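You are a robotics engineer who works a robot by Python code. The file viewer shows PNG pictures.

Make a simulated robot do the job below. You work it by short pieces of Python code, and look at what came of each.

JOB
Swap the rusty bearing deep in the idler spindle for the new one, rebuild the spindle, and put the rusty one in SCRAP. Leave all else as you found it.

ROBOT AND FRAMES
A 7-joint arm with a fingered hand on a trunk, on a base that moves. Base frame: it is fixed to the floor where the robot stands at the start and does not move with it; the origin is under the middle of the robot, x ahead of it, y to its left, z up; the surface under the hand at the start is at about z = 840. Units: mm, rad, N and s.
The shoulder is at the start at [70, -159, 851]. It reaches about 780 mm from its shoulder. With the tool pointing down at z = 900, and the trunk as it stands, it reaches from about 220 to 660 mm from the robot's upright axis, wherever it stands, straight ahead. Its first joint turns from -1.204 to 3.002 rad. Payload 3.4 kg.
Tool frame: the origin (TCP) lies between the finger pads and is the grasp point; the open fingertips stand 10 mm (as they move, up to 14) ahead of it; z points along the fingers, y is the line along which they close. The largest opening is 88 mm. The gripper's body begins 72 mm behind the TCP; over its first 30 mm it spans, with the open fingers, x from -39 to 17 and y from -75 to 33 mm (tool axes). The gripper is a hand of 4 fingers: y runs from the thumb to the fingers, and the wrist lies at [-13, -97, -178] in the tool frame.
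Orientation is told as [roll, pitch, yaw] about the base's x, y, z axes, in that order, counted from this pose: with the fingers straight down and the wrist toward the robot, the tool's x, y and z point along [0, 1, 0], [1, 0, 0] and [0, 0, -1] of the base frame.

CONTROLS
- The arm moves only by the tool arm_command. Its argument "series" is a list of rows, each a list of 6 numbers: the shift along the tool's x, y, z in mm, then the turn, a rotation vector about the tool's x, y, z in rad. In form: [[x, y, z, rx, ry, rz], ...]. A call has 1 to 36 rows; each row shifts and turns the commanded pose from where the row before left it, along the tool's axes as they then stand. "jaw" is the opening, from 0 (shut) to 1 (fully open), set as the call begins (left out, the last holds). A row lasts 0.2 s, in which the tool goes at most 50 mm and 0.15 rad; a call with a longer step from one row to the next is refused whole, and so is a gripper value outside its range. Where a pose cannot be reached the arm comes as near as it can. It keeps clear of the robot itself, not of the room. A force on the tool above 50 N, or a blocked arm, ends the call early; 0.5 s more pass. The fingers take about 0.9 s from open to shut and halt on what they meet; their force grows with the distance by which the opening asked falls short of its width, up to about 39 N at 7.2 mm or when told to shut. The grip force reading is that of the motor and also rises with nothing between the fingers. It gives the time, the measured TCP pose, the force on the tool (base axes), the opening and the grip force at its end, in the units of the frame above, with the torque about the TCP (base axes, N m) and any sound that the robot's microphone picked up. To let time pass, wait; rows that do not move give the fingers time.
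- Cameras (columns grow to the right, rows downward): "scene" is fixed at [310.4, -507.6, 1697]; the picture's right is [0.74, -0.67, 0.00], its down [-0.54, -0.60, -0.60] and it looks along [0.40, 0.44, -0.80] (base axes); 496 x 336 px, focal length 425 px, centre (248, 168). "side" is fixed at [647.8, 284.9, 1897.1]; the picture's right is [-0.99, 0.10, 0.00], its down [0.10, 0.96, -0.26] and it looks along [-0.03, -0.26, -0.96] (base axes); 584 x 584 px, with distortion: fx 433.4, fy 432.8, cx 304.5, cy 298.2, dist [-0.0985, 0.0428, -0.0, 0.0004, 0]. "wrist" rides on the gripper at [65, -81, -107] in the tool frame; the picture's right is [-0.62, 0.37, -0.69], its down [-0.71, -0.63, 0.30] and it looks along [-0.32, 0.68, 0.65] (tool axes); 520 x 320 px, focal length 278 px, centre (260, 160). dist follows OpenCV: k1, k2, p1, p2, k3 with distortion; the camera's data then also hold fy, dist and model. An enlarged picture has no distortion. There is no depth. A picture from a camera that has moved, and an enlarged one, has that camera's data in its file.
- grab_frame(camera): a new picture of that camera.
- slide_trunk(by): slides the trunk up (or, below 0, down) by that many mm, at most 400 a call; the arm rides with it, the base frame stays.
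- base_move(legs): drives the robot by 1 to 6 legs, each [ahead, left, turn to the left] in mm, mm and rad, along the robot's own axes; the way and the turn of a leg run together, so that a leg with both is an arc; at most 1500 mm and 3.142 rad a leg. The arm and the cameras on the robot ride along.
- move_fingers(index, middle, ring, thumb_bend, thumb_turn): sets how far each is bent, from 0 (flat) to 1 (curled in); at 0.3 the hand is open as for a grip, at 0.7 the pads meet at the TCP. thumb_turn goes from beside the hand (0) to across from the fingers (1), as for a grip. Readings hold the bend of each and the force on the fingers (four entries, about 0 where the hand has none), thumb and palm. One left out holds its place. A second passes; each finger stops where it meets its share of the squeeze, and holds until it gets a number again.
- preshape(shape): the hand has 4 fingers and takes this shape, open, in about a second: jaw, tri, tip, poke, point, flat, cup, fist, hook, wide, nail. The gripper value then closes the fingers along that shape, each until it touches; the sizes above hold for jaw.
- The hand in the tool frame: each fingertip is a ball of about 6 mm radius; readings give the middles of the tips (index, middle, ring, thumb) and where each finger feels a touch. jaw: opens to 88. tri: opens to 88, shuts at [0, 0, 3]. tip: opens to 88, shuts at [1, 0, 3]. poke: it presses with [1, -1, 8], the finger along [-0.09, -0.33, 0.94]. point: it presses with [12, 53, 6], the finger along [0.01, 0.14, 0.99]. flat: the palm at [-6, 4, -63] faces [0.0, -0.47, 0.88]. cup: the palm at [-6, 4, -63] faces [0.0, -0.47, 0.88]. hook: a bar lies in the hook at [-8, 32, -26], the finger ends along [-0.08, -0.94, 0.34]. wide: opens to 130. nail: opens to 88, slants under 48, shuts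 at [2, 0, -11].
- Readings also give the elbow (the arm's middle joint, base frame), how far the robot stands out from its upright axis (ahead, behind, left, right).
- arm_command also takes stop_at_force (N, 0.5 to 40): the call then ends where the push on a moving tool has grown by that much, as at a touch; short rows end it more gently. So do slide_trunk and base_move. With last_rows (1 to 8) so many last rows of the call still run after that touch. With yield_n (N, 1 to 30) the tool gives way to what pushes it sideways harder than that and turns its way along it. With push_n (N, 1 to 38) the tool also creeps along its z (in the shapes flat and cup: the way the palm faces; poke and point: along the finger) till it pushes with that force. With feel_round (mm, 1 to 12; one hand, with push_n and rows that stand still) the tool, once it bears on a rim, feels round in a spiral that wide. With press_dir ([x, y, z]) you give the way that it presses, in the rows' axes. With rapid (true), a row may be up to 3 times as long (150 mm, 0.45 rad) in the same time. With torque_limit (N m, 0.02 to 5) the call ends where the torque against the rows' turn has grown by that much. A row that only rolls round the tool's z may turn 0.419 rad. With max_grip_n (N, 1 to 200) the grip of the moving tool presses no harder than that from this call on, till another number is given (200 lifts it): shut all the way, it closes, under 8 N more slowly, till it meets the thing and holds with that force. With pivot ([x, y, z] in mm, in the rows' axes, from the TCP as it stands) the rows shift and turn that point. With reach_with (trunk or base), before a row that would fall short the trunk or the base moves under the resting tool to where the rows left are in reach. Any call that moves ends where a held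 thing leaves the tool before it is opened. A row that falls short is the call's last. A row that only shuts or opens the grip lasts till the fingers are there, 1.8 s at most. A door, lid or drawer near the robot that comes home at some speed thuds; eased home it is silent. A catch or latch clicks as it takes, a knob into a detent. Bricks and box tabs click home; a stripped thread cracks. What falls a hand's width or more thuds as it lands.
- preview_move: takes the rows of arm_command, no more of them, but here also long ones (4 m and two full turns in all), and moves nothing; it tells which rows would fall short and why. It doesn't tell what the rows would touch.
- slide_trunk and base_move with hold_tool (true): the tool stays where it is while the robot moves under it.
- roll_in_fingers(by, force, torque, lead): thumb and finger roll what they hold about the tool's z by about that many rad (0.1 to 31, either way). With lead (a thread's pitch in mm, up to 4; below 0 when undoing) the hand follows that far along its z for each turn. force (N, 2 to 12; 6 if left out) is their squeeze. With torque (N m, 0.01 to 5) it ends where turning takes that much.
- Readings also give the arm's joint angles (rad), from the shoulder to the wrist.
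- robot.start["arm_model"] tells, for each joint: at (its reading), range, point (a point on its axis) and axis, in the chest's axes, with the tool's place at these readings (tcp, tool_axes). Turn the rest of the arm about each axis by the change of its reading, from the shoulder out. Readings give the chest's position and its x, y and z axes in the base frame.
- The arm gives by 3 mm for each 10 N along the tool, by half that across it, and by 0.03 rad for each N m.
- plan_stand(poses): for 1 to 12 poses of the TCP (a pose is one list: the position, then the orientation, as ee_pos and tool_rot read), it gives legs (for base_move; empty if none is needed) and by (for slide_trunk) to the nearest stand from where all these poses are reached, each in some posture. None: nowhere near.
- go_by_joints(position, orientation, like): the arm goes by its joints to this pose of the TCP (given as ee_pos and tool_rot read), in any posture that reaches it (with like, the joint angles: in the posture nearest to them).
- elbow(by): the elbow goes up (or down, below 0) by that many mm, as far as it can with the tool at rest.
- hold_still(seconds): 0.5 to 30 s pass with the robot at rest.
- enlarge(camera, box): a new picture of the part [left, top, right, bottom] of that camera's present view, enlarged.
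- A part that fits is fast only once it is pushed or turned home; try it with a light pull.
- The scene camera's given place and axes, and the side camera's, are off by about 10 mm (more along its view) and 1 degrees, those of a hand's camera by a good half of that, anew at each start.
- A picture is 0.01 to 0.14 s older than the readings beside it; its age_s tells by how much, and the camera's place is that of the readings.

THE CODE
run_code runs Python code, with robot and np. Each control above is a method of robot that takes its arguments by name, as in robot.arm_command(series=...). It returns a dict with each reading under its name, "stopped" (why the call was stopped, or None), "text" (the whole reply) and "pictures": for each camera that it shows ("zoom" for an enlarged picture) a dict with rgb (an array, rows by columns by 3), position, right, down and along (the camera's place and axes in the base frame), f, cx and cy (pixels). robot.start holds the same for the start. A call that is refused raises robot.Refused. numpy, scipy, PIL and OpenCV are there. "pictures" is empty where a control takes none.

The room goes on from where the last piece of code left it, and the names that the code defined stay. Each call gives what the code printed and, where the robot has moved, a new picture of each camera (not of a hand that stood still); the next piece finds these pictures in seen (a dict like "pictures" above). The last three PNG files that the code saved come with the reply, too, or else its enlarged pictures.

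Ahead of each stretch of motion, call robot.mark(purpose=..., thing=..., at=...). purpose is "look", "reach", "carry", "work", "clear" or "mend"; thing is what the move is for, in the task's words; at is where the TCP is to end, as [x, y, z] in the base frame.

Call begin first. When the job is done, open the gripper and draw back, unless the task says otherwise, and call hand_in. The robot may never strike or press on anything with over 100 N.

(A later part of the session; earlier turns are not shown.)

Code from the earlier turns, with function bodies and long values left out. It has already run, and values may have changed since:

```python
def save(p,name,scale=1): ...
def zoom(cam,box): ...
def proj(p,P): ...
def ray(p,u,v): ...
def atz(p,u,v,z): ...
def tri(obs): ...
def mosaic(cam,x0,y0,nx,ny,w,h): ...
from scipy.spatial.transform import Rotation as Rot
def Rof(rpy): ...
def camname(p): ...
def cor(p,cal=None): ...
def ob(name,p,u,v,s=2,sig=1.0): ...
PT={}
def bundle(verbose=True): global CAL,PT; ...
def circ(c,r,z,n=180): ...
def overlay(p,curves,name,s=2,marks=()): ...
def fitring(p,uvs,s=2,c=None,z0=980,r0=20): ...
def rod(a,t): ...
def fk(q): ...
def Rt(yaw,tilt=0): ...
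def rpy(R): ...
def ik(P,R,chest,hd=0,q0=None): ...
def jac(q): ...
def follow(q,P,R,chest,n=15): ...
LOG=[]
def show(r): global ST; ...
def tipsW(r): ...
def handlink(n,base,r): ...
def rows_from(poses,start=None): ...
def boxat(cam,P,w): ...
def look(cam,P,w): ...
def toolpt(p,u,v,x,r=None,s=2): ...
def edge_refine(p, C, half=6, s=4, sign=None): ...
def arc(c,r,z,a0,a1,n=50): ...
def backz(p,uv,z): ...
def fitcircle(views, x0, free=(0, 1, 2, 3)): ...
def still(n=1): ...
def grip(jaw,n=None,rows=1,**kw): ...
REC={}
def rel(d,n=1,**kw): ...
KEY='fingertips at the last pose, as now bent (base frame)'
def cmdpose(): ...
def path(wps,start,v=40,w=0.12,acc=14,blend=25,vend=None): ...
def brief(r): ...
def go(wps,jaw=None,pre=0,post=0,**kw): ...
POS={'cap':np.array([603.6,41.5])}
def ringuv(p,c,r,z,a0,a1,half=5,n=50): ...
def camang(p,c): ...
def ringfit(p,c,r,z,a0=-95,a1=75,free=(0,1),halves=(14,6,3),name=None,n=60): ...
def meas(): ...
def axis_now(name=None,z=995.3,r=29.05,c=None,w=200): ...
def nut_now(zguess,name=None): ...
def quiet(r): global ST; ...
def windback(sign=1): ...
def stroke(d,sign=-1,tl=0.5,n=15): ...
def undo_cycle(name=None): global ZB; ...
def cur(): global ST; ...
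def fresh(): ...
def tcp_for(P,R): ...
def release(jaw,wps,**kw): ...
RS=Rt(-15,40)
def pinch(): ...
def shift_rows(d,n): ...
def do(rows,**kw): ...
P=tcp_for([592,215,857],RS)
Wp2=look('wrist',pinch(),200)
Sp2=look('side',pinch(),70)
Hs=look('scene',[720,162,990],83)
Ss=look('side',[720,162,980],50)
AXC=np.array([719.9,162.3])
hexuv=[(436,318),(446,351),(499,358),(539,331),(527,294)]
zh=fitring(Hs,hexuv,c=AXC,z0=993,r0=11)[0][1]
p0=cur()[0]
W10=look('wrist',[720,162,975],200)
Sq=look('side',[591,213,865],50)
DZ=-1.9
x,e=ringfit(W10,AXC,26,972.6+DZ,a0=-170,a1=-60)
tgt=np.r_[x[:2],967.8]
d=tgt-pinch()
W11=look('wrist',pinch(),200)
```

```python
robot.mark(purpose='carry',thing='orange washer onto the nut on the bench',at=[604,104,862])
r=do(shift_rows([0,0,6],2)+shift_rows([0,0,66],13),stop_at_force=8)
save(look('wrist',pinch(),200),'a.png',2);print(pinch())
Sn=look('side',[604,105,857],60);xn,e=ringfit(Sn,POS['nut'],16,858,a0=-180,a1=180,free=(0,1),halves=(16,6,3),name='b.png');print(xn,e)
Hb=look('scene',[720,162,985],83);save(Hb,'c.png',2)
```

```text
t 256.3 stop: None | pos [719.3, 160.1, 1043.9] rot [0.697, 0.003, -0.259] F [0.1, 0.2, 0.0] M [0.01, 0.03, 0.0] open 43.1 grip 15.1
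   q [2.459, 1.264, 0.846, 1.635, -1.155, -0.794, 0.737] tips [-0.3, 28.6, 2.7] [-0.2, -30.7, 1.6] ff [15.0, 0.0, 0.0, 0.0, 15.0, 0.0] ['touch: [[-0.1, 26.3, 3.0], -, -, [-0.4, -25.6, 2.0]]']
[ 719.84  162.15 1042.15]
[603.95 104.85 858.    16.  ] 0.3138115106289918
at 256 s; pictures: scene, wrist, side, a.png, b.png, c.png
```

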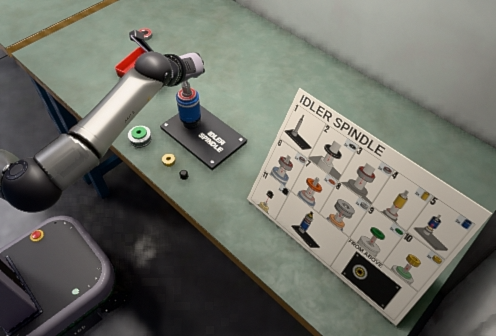

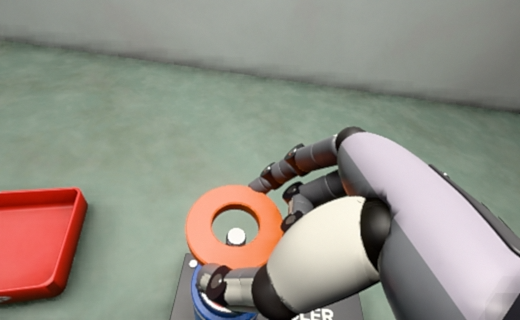

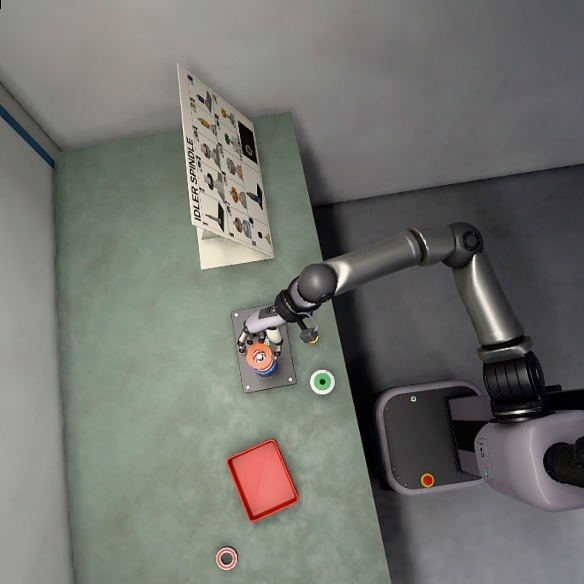

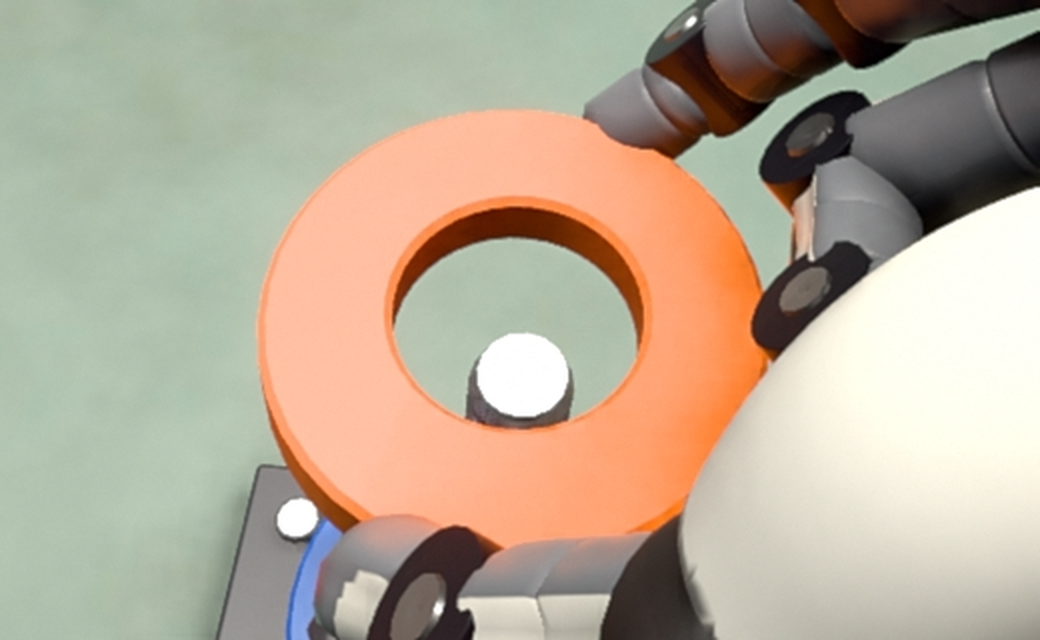

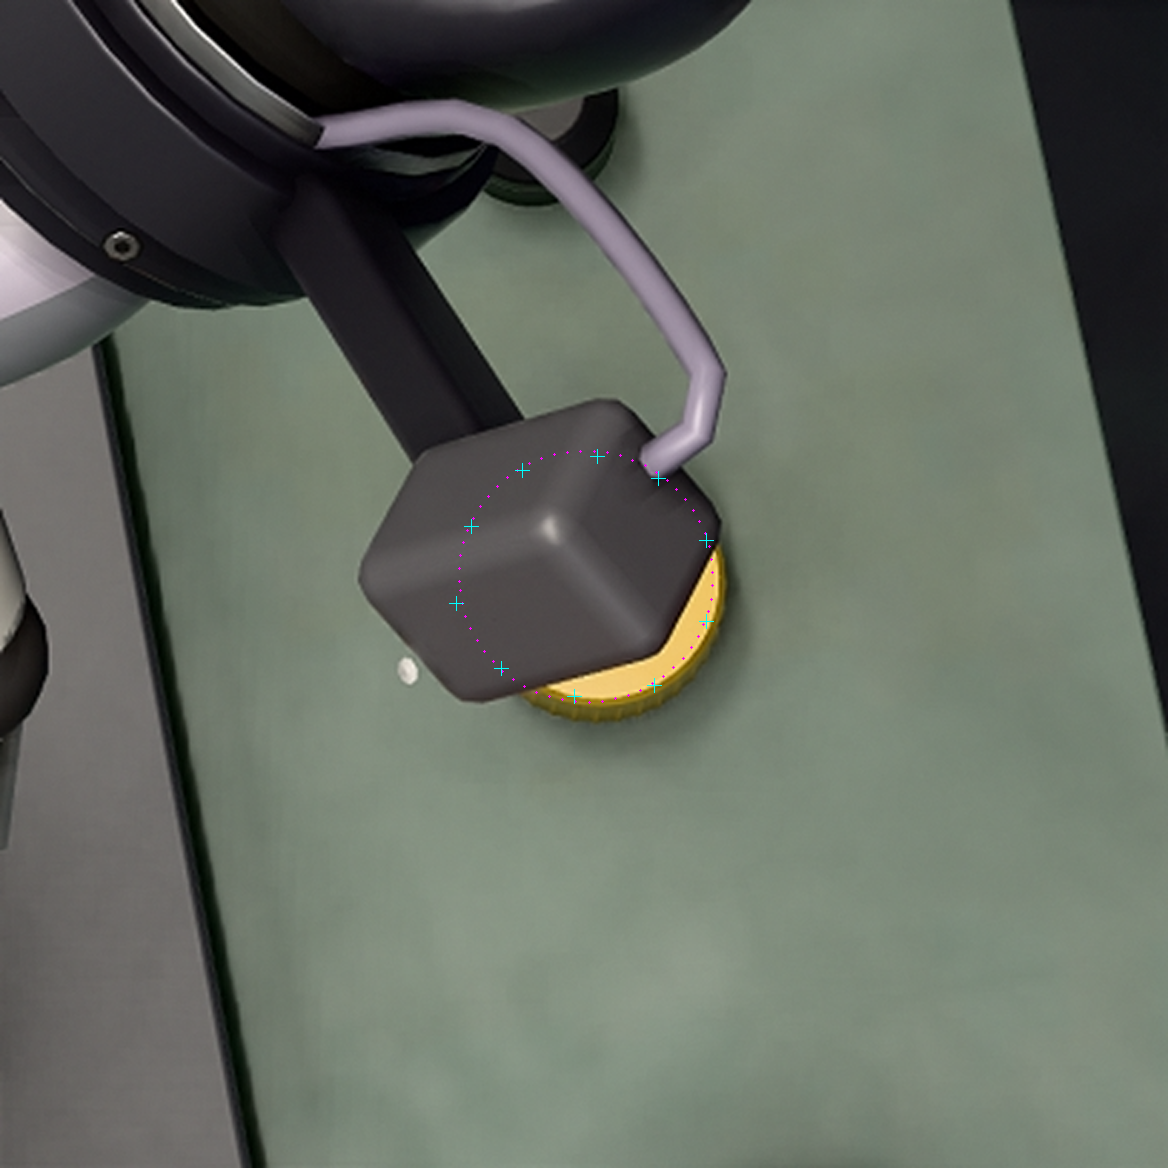

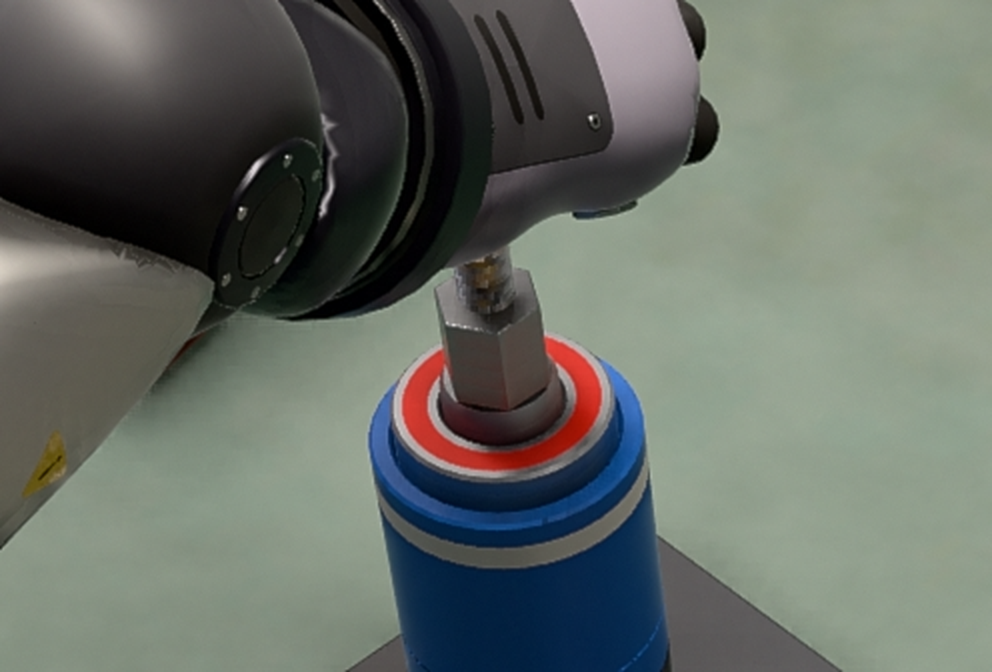

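```python
RN=Rt(10,40)
P=tcp_for([604.0,104.8,860.5],RN)
r=go([([708,152,1054],Rt(-13,40)),([622,110,1030],Rt(0,40)),(P+[0,0,80],RN),(P+[0,0,10],RN)],v=42,acc=12,blend=45,vend=4)
Sn=look('side',[604,105,865],60);print(ringfit(Sn,pinch()[:2],26,875.5,a0=-180,a1=180,free=(0,1),halves=(16,6,3),name='b.png'),pinch())
print(ringfit(Sn,POS['nut'],6.3,858.7,a0=-180,a1=180,free=(0,1,3),halves=(16,6,3)))
save(look('wrist',pinch(),200),'a.png',2)
```

```text
t 259.0 stop: None | pos [604.4, 101.8, 870.7] rot [0.696, -0.003, 0.169] F [0.2, -0.1, -0.4] M [0.0, 0.05, -0.01] open 43.5 grip 15.5
   q [2.41, 1.669, 0.609, 1.642, -0.824, -0.941, -0.239] tips [-0.3, 28.6, 2.7] [-0.2, -30.7, 1.6] ff [14.9, 0.0, 0.0, 0.0, 14.9, 0.0] ['touch: [[-0.8, 27.0, 3.0], -, -, [0.3, -26.0, 2.5]]']
(array([602.12, 106.45, 875.5 ,  26.  ]), 0.13128840353462223) [604.05 103.89 868.95]
(array([602.31, 105.72, 858.7 ,   7.12]), 0.010990720525435371)
at 259 s; pictures: scene, wrist, side, b.png, a.png
```

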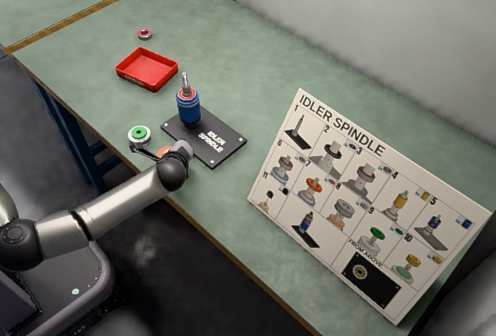

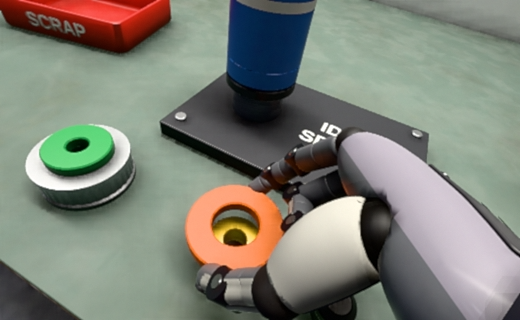

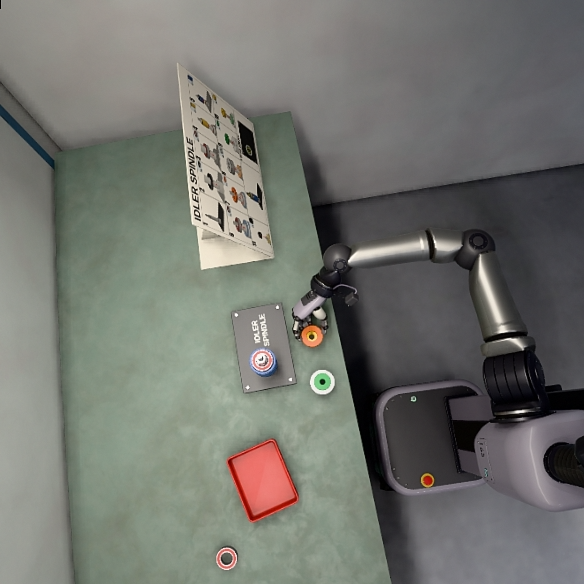

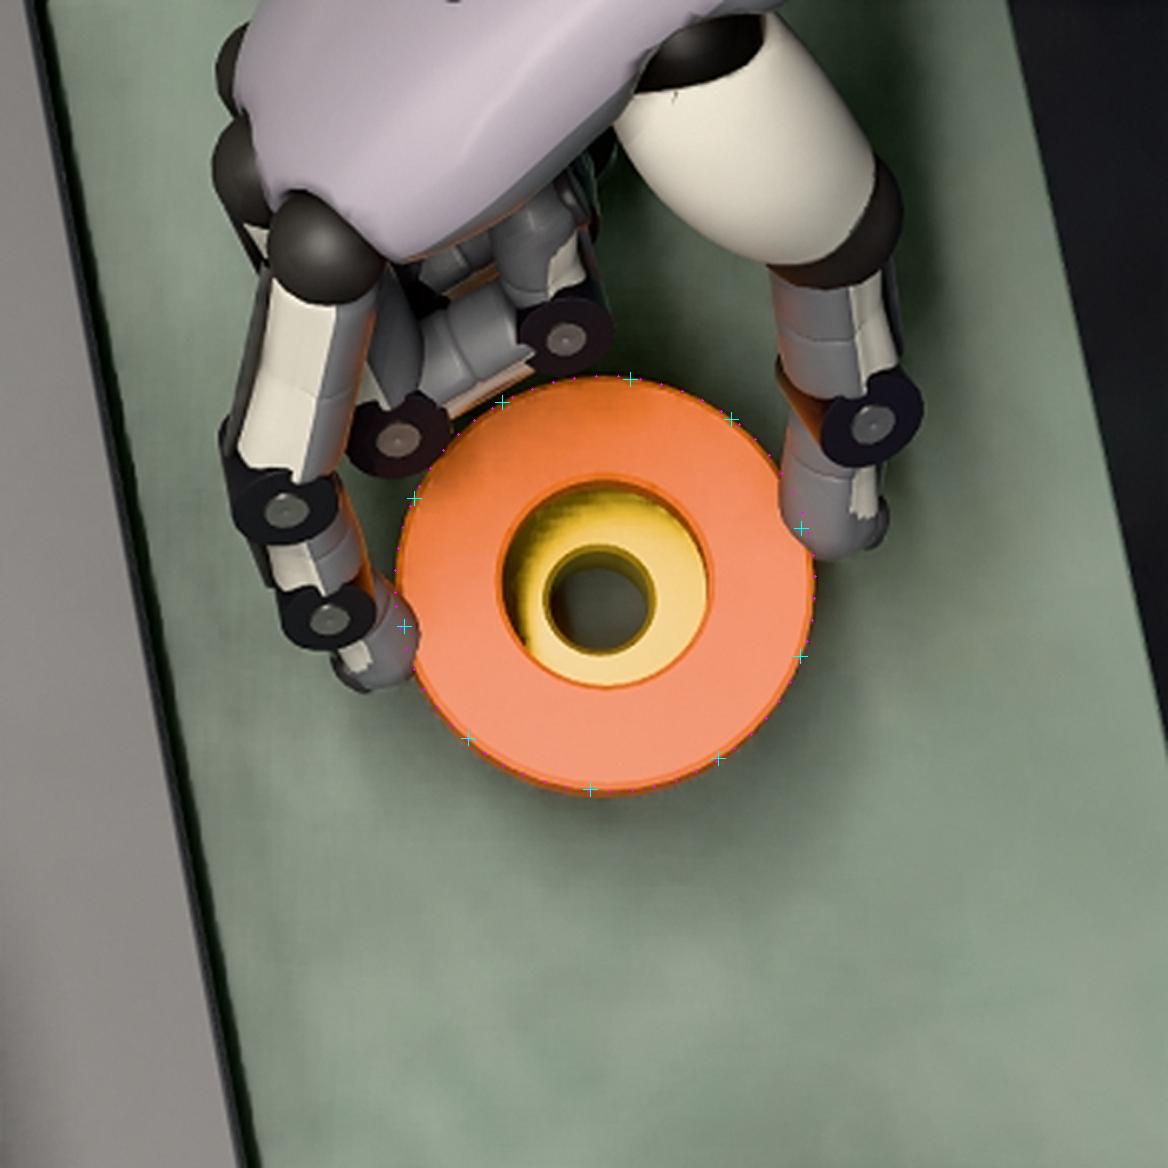

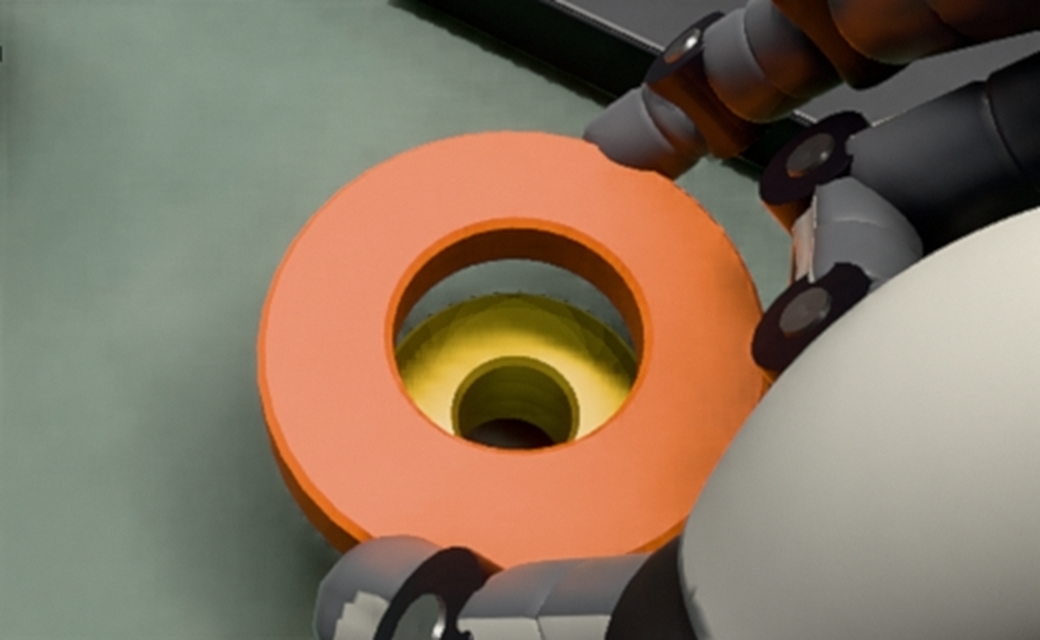

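```python
r=do(shift_rows([0.2,-0.6,-3],1)+shift_rows([0,0,-12],6),stop_at_force=3)
REC['orange_table']=LOG[-1];REC['orange_table_cmd']=cur();print(pinch())
Hh=look('scene',[720,162,950],100);Sh=look('side',[720,162,966],50)
robot.mark(purpose='reach',thing='blue housing with its upper bearing',at=tcp_for([720,162,943],RS).tolist())
p0=cur()[0]
r=go([(p0+[0,-2,80],RN),([640,115,1030],Rt(-2,40)),(tcp_for([720,158,1070],RS),RS)],jaw=66/88,pre=3,v=45,blend=50,vend=6)
r=show(robot.preshape(shape='tri'));print(r['fingertips'],r['bend'])
save(look('side',pinch(),80),'a.png',1.5);save(look('side',[603,105,865],60),'b.png',1);save(Hh,'c.png',2)
```

```text
t 261.1 stop: stopped in row 7: the force on the tool changed by as much as was asked; the commanded pose now lies on the row's line, as far along as the tool got | pos [604.0, 103.0, 860.6] rot [0.696, -0.003, 0.169] F [-0.4, -0.9, 0.0] M [0.03, 0.01, -0.01] open 43.4 grip 15.0
   q [2.4, 1.656, 0.579, 1.634, -0.792, -0.913, -0.278] tips [-0.3, 28.6, 2.7] [0.7, -29.5, 2.0] ff [15.5, 0.1, 0.1, 0.0, 15.5, 0.0] ['touch: [[-0.6, 24.7, 2.3], -, -, [0.5, -26.3, 2.1]]']
[603.65 105.09 858.85]
t 265.2 stop: None | pos [720.6, 156.3, 1072.1] rot [0.697, -0.005, -0.265] F [-0.7, -0.1, -0.7] M [0.01, 0.02, -0.01] open 66.8 grip 0.1
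   q [2.512, 1.229, 0.848, 1.587, -1.119, -0.848, 0.73] tips [-0.4, 39.1, 3.0] [0.3, -40.1, 3.8] ff [0.1, 0.0, 0.0, 0.0, 0.0, 0.0] []
t 266.1 stop: None | pos [720.4, 156.1, 1072.0] rot [0.697, -0.003, -0.262] F [0.5, -0.1, 0.3] M [0.0, -0.01, 0.01] open 79.6 grip 0.0
[[7.3, 46.7, 2.4], [-8.3, 45.0, 3.3], [-20.4, -5.9, -46.5], [0.2, -48.4, 1.4]] [0.31, 0.35, 0.95, 0.34, 0.98]
at 268 s; pictures: scene, wrist, side, a.png, b.png, c.png
```

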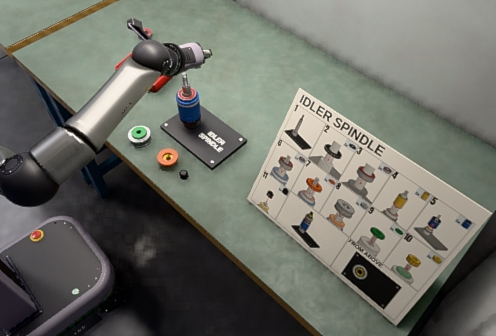

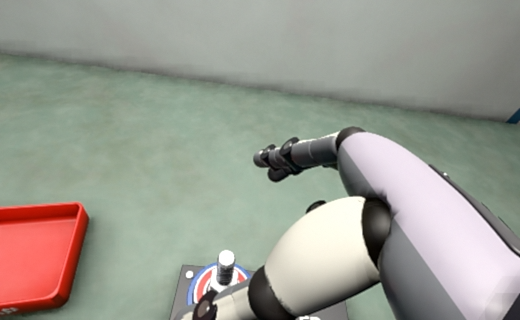

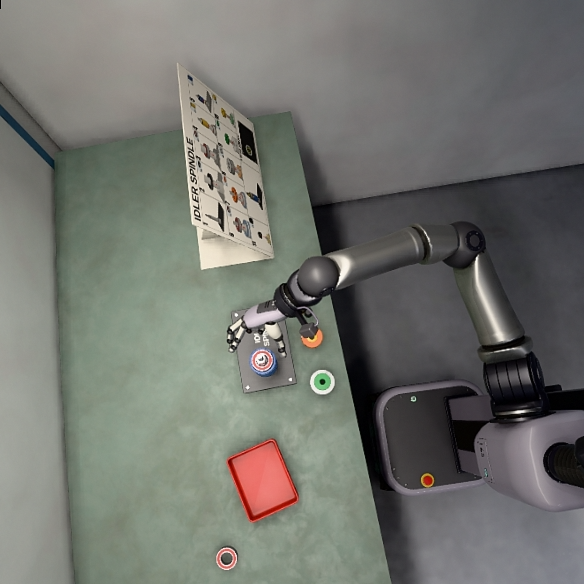

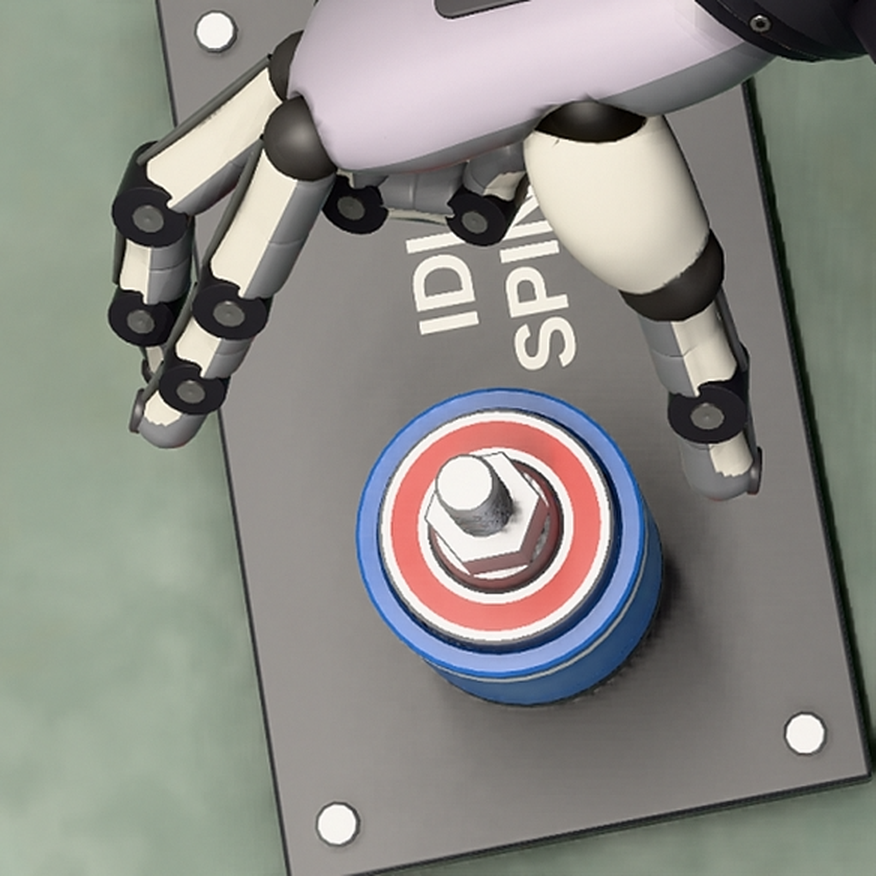

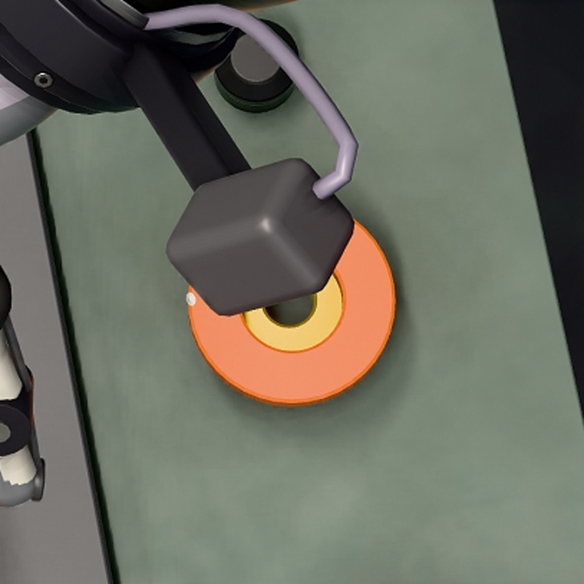

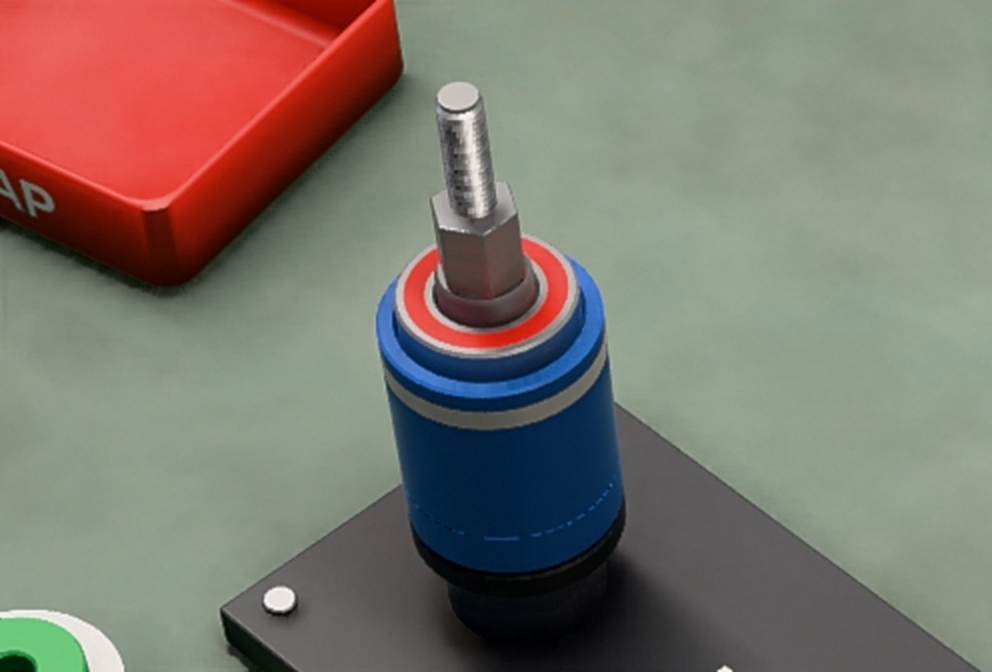

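```python
for n,uv,z0,r0 in [('bearing top',[(396,298),(580,285),(490,358),(425,342),(555,335)],966,23),('housing top',[(377,325),(606,307),(497,402),(420,382),(575,372)],956,29),('housing bot',[(412,520),(624,500),(520,574),(450,558),(595,552)],892,29),('washer bot',[(415,545),(626,525),(523,593)],886,29)]:
    print(n,*fitring(Hh,uv,c=AXC,z0=z0,r0=r0))
print(ringfit(Sh,AXC,23.3,965.7,a0=-180,a1=180,free=(0,1,3),halves=(4,3)))
PINV=np.array([-0.1,0.2,2.4])
r=go([(tcp_for([720.4,161.3,1030],RS),RS),(tcp_for([720.4,161.5,942],RS),RS)],jaw=76/88,v=32,vend=5)
W12=look('wrist',pinch()+[0,0,12],220);print(ringfit(W12,AXC,29,956.5+DZ,a0=-150,a1=-60,name='a.png'),pinch())
S12=look('side',pinch(),70);overlay(S12,[circ(AXC,29,944)],'b.png',1.5,marks=list(tipsW(ST)))
```

```text
bearing top [ 23.05 964.66] 0.7211609560705696
housing top [ 28.86 955.6 ] 1.4870491338706593
housing bot [ 28.51 891.25] 1.3917417596927528
washer bot [ 29.25 885.09] 0.07418671695739931
(array([719.98, 162.4 , 965.7 ,  22.65]), 0.03261197792361337)
(fingers still moving) 3.4179140369043353 [ 720.86  155.75 1074.4 ]
t 275.1 stop: stopped in row 12: the force on the tool passed its limit at 58 N (the readings are from after the stop); the commanded pose is now the measured one | pos [728.9, 181.5, 1016.8] rot [1.357, 0.148, -0.504] F [-5.4, -4.2, 1.5] M [-0.09, 0.07, -0.08] open 78.8 grip 0.0
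   q [2.403, 1.412, 0.648, 1.857, -1.105, -0.145, 1.169] tips [7.5, 40.4, 4.8] [0.0, -45.6, 2.4] ff [0.0, 0.1, 6.4, 0.0, 0.0, 0.0] ['touch: [-, -, [-21.7, 5.3, -24.0], -]', 'stops so far: 1, the hardest at 58 N']
(array([721.26, 163.34, 954.6 ,  29.  ]), 0.3753641482428076) [ 730.12  183.48 1016.17]
at 275 s; hardest force stop 58 N; pictures: scene, wrist, side, a.png, b.png
```

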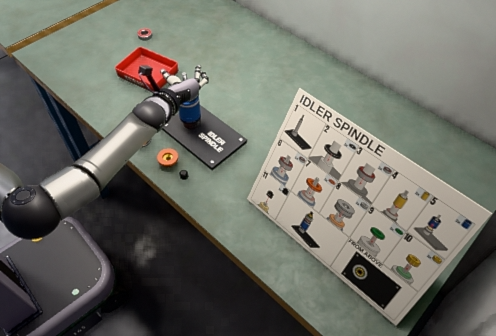

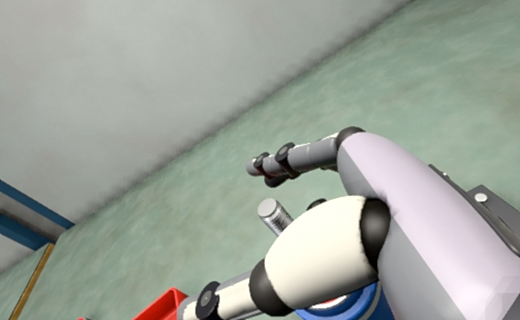

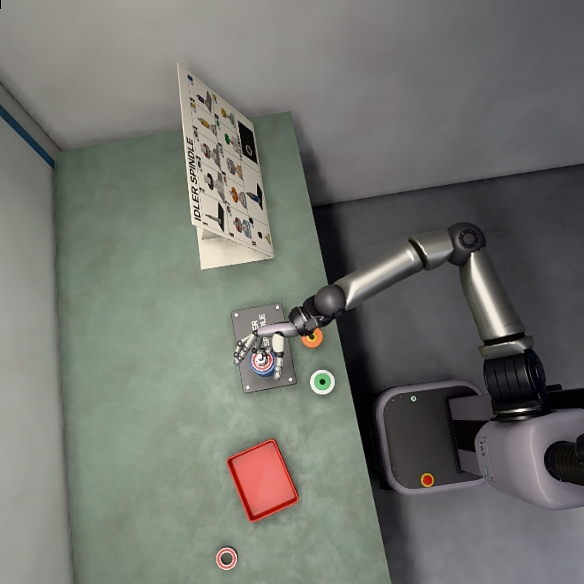

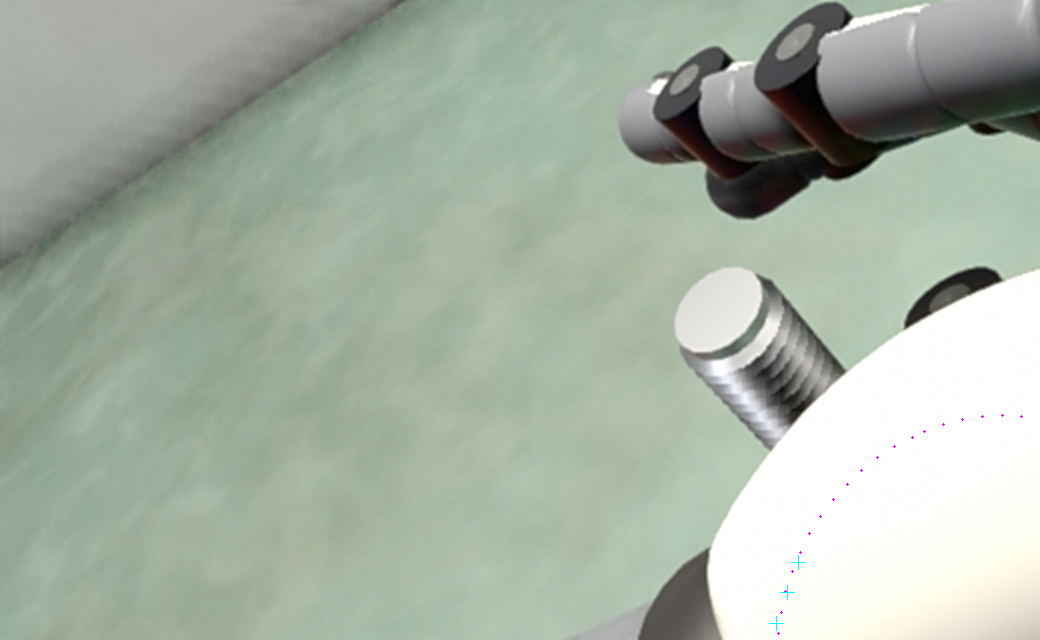

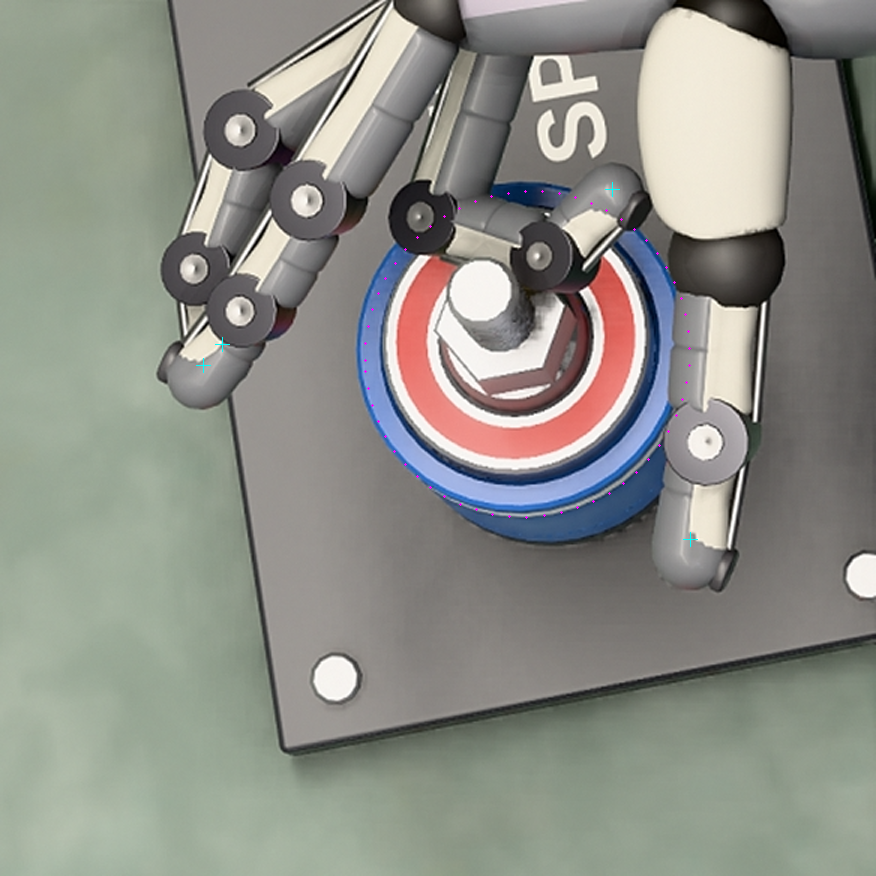

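```python
def cmdpose():
    f=lambda d:np.array(robot.preview_move(series=[list(map(float,d))+[0,0,0]])[KEY],float)
    ds=np.array([[0,0,0],[0.3,0.3,-120.3],[100.6,0.6,-0.6],[0.5,-100.5,-0.2]])
    Fs=np.array([f(d) for d in ds]);M=Fs.mean(1)
    R=Rot.align_vectors(M-M.mean(0),ds-ds.mean(0))[0].as_matrix()
    tips=np.array(ST['fingertips'])
    E=Fs-(tips[None]+ds[:,None])@R.T;p=E.mean((0,1))
    return p,R,np.abs(E-p).max()
def cur():
    p,R,e=cmdpose();pm,Rm=meas()
    if np.linalg.norm(Rot.from_matrix(R@Rm.T).as_rotvec())>0.06: raise RuntimeError('orientation mismatch')
    if e>1.5 or np.linalg.norm(p-pm)>8: print('(using measured position)',round(e,1),p);return pm,R
    return p,R
p,R=cur();print(p,rpy(R),meas()[0])
robot.mark(purpose='mend',thing='back off the shaft and return to the housing',at=tcp_for([720.4,161.3,1005],RS).tolist())
r=go([(p+[-7,-20,4],R),(tcp_for([720.4,160,1022],RS),RS),(tcp_for([720.4,161.3,1000],RS),RS)],v=20,acc=8,w=0.12,blend=10,jaw=76/88)
S12=look('side',pinch(),80);overlay(S12,[circ(AXC,29,956.5),circ(AXC,4.5,1029)],'b.png',1.5,marks=list(tipsW(ST))+[PT['bNL'],PT['bFL']])
save(look('scene',[720,162,930],100),'a.png',2)
```

```text
[ 729.25  184.79 1016.69] [ 1.36  0.14 -0.5 ] [ 728.9  181.5 1016.8]
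t 277.8 stop: None | pos [718.7, 159.4, 1002.1] rot [0.701, -0.003, -0.261] F [-0.5, 0.5, 0.0] M [-0.01, -0.03, 0.02] open 79.2 grip 0.0
   q [2.457, 1.276, 0.731, 1.686, -1.166, -0.665, 0.723] tips [7.0, 43.3, 4.5] [-0.3, -44.9, 3.1] ff [0.0, 0.0, 0.0, 0.0, 0.0, 0.1] ['stops so far: 1, the hardest at 58 N']
at 278 s; pictures: scene, wrist, side, b.png, a.png
```

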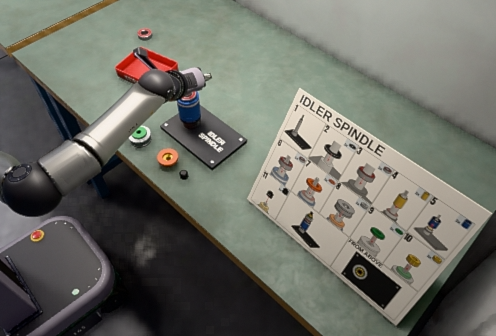

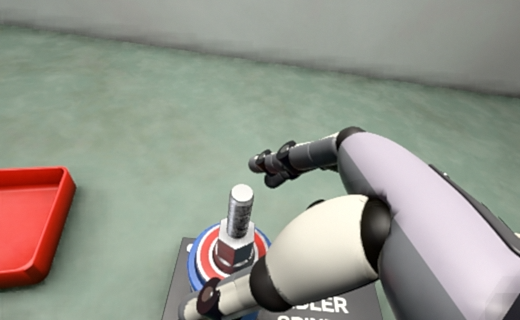

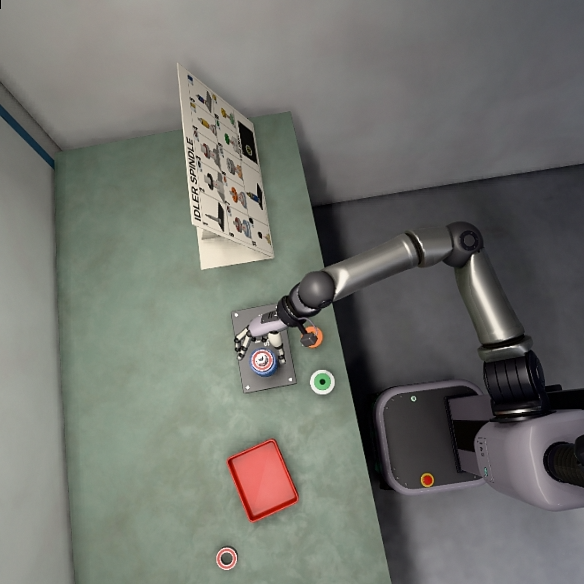

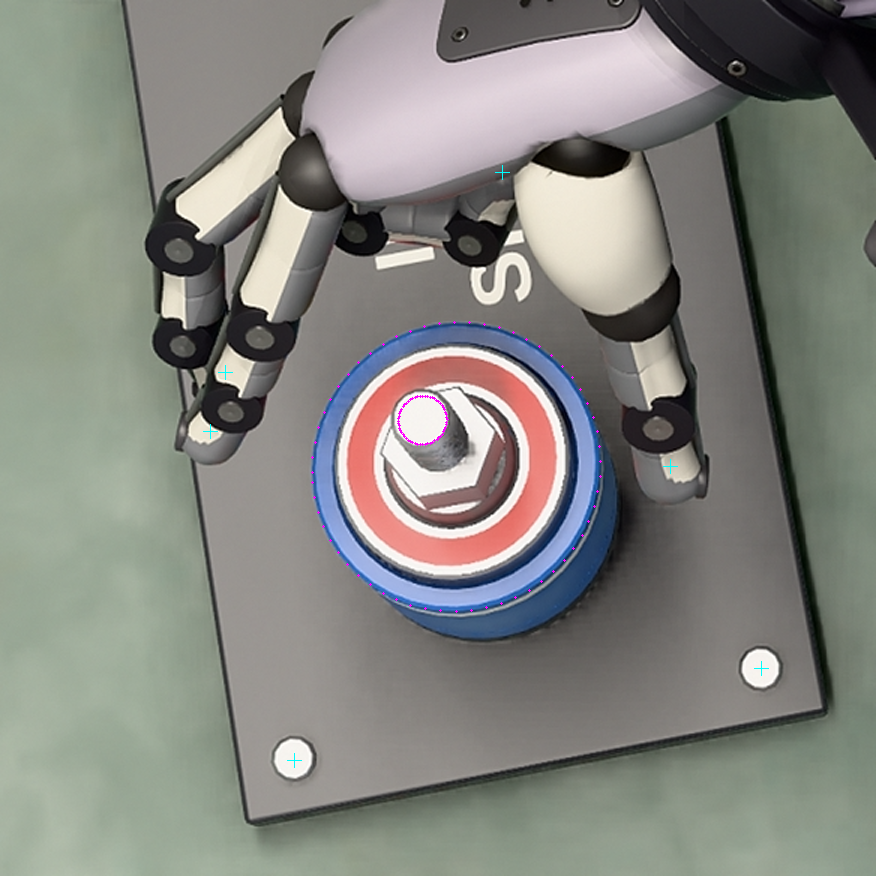

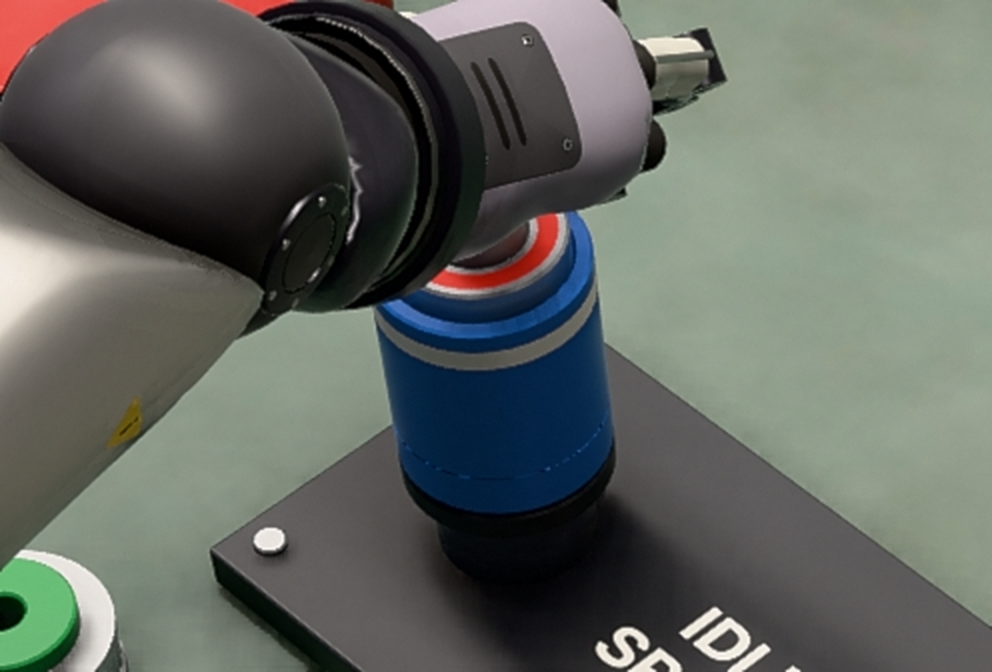

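```python
robot.mark(purpose='reach',thing='blue housing with its upper bearing',at=tcp_for([720.4,161.3,942],RS).tolist())
r=go([(tcp_for([720.6,161.0,942],RS),RS)],jaw=72/88,v=22,acc=8,vend=4)
W12=look('wrist',pinch()+[0,0,12],220);print(ringfit(W12,AXC,29,956.3+DZ,a0=-150,a1=-40,name='a.png'),pinch())
S12=look('side',pinch(),70);overlay(S12,[circ(AXC,29,944)],'b.png',1.5,marks=list(tipsW(ST)))
```

```text
t 279.5 stop: None | pos [720.7, 159.1, 943.8] rot [0.694, 0.002, -0.261] F [-0.3, 1.4, 0.5] M [0.0, -0.03, -0.01] open 70.7 grip 0.1
   q [2.36, 1.285, 0.672, 1.707, -1.178, -0.52, 0.682] tips [7.2, 41.8, 2.8] [0.2, -43.0, 1.8] ff [0.1, 0.0, 0.0, 0.0, 0.0, 0.0] ['stops so far: 1, the hardest at 58 N']
(array([719.09, 161.11, 954.4 ,  29.  ]), 0.3782030365526321) [721.27 160.46 941.89]
at 279 s; pictures: scene, wrist, side, a.png, b.png
```

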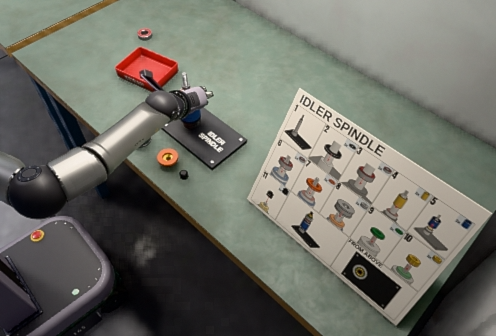

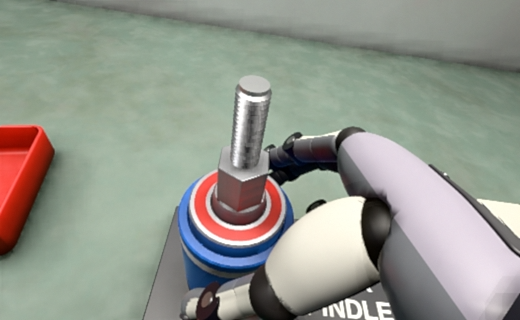

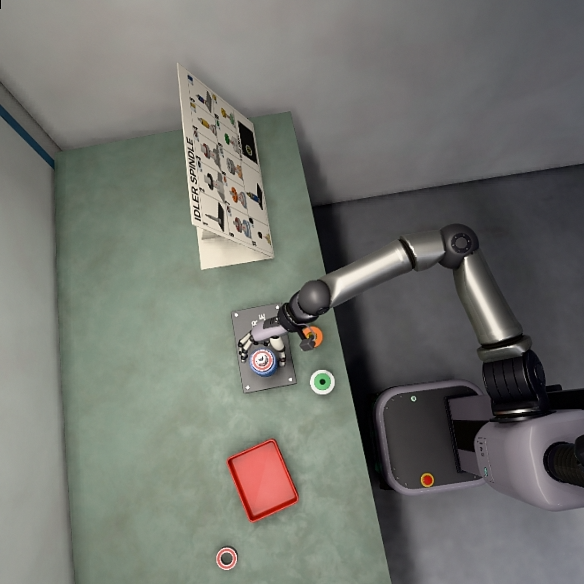

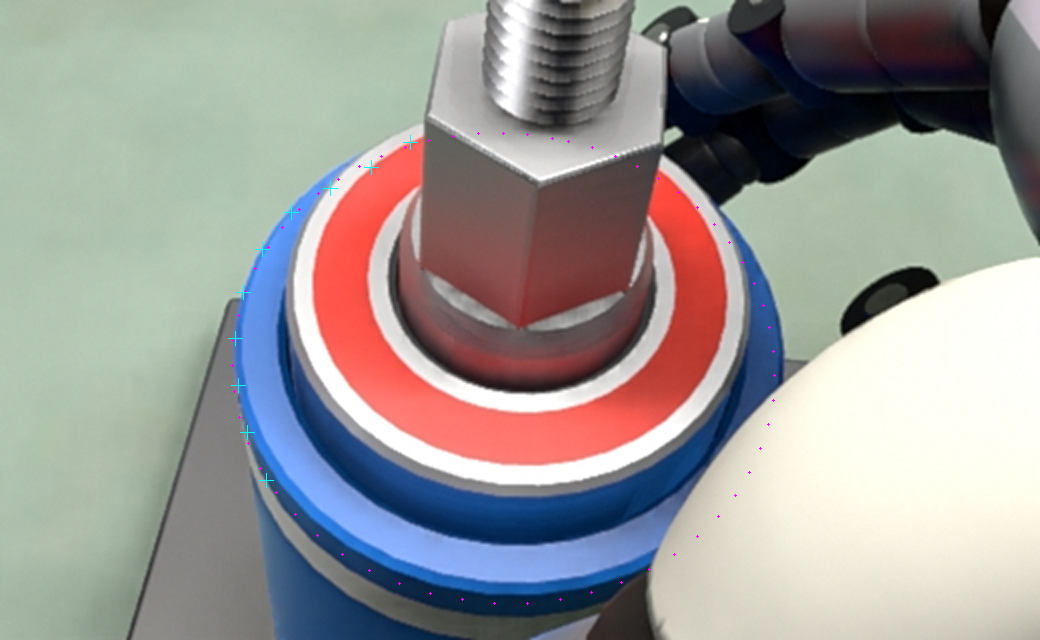

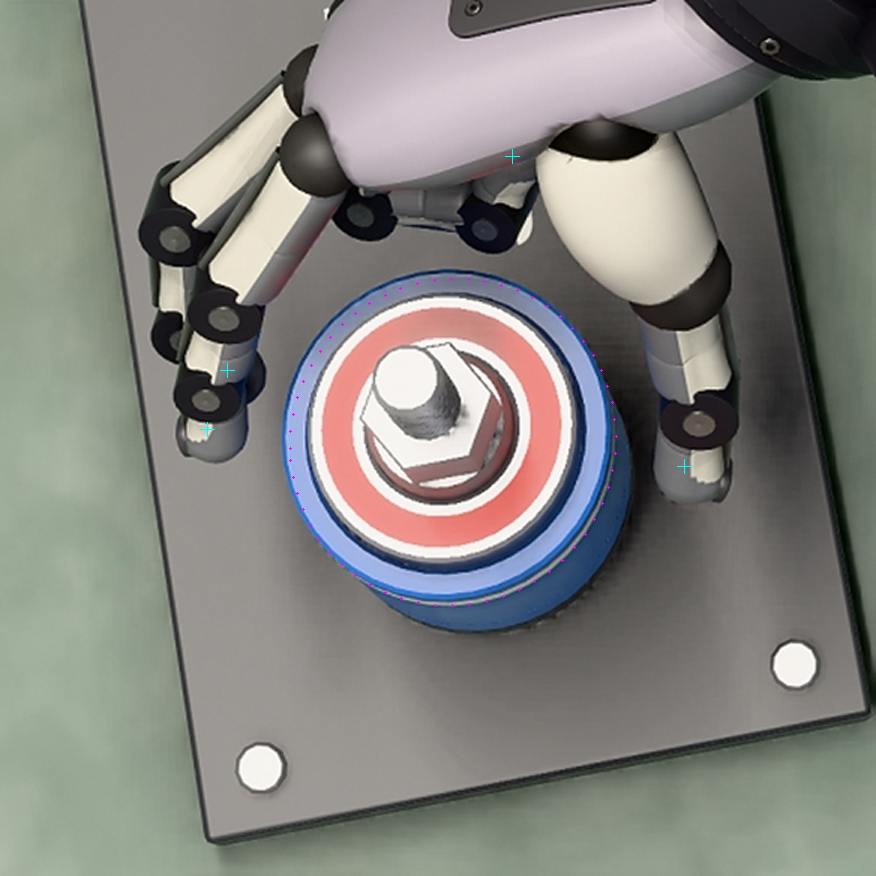

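```python
r=grip(0,24)
REC['housing_shaft']=LOG[-1];REC['housing_shaft_cmd']=cur()
robot.mark(purpose='carry',thing='blue housing with its upper bearing to the bench',at=[600,470,894])
r=do(shift_rows([0,0,6],2)+shift_rows([0,0,70],14),stop_at_force=14)
save(look('wrist',pinch(),260),'a.png',2);save(look('side',pinch(),70),'b.png',1.5);save(look('scene',[720,162,940],100),'c.png',2)
```

```text
t 281.1 stop: None | pos [720.6, 159.1, 943.8] rot [0.694, 0.002, -0.262] F [0.7, 0.4, -0.8] M [0.01, 0.08, 0.01] open 46.1 grip 23.9
   tips [[7.5, 31.8, 2.5], [-8.1, 32.0, 3.3], [-20.6, -6.1, -50.5], [-0.2, -32.0, 2.6]] ff [12.3, 10.8, 0.0, 0.1, 23.3, 0.1] ['mean force: [-0.37, -0.04, 0.08]', 'touch: [[7.3, 28.5, 2.4], [-6.7, 28.5, 3.2], -, [0.1, -29.1, 3.1]]', "joints allow a turn about the tool's z of: [2.269, -0.175]", 'stops so far: 1, the hardest at 58 N']
t 285.5 stop: None | pos [719.7, 158.4, 1019.3] rot [0.694, 0.002, -0.261] F [-0.1, 0.2, -4.1] M [0.03, 0.0, 0.01] open 46.1 grip 23.9
   q [2.449, 1.276, 0.787, 1.672, -1.176, -0.721, 0.737] tips [7.2, 31.3, 3.3] [1.6, -31.5, 2.9] ff [11.6, 10.8, 0.0, 0.1, 22.3, 0.1] ['touch: [[7.3, 29.3, 2.9], [-6.5, 28.1, 3.3], -, [1.1, -29.0, 2.8]]', 'stops so far: 1, the hardest at 58 N']
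at 285 s; pictures: scene, wrist, side, a.png, b.png, c.png
```

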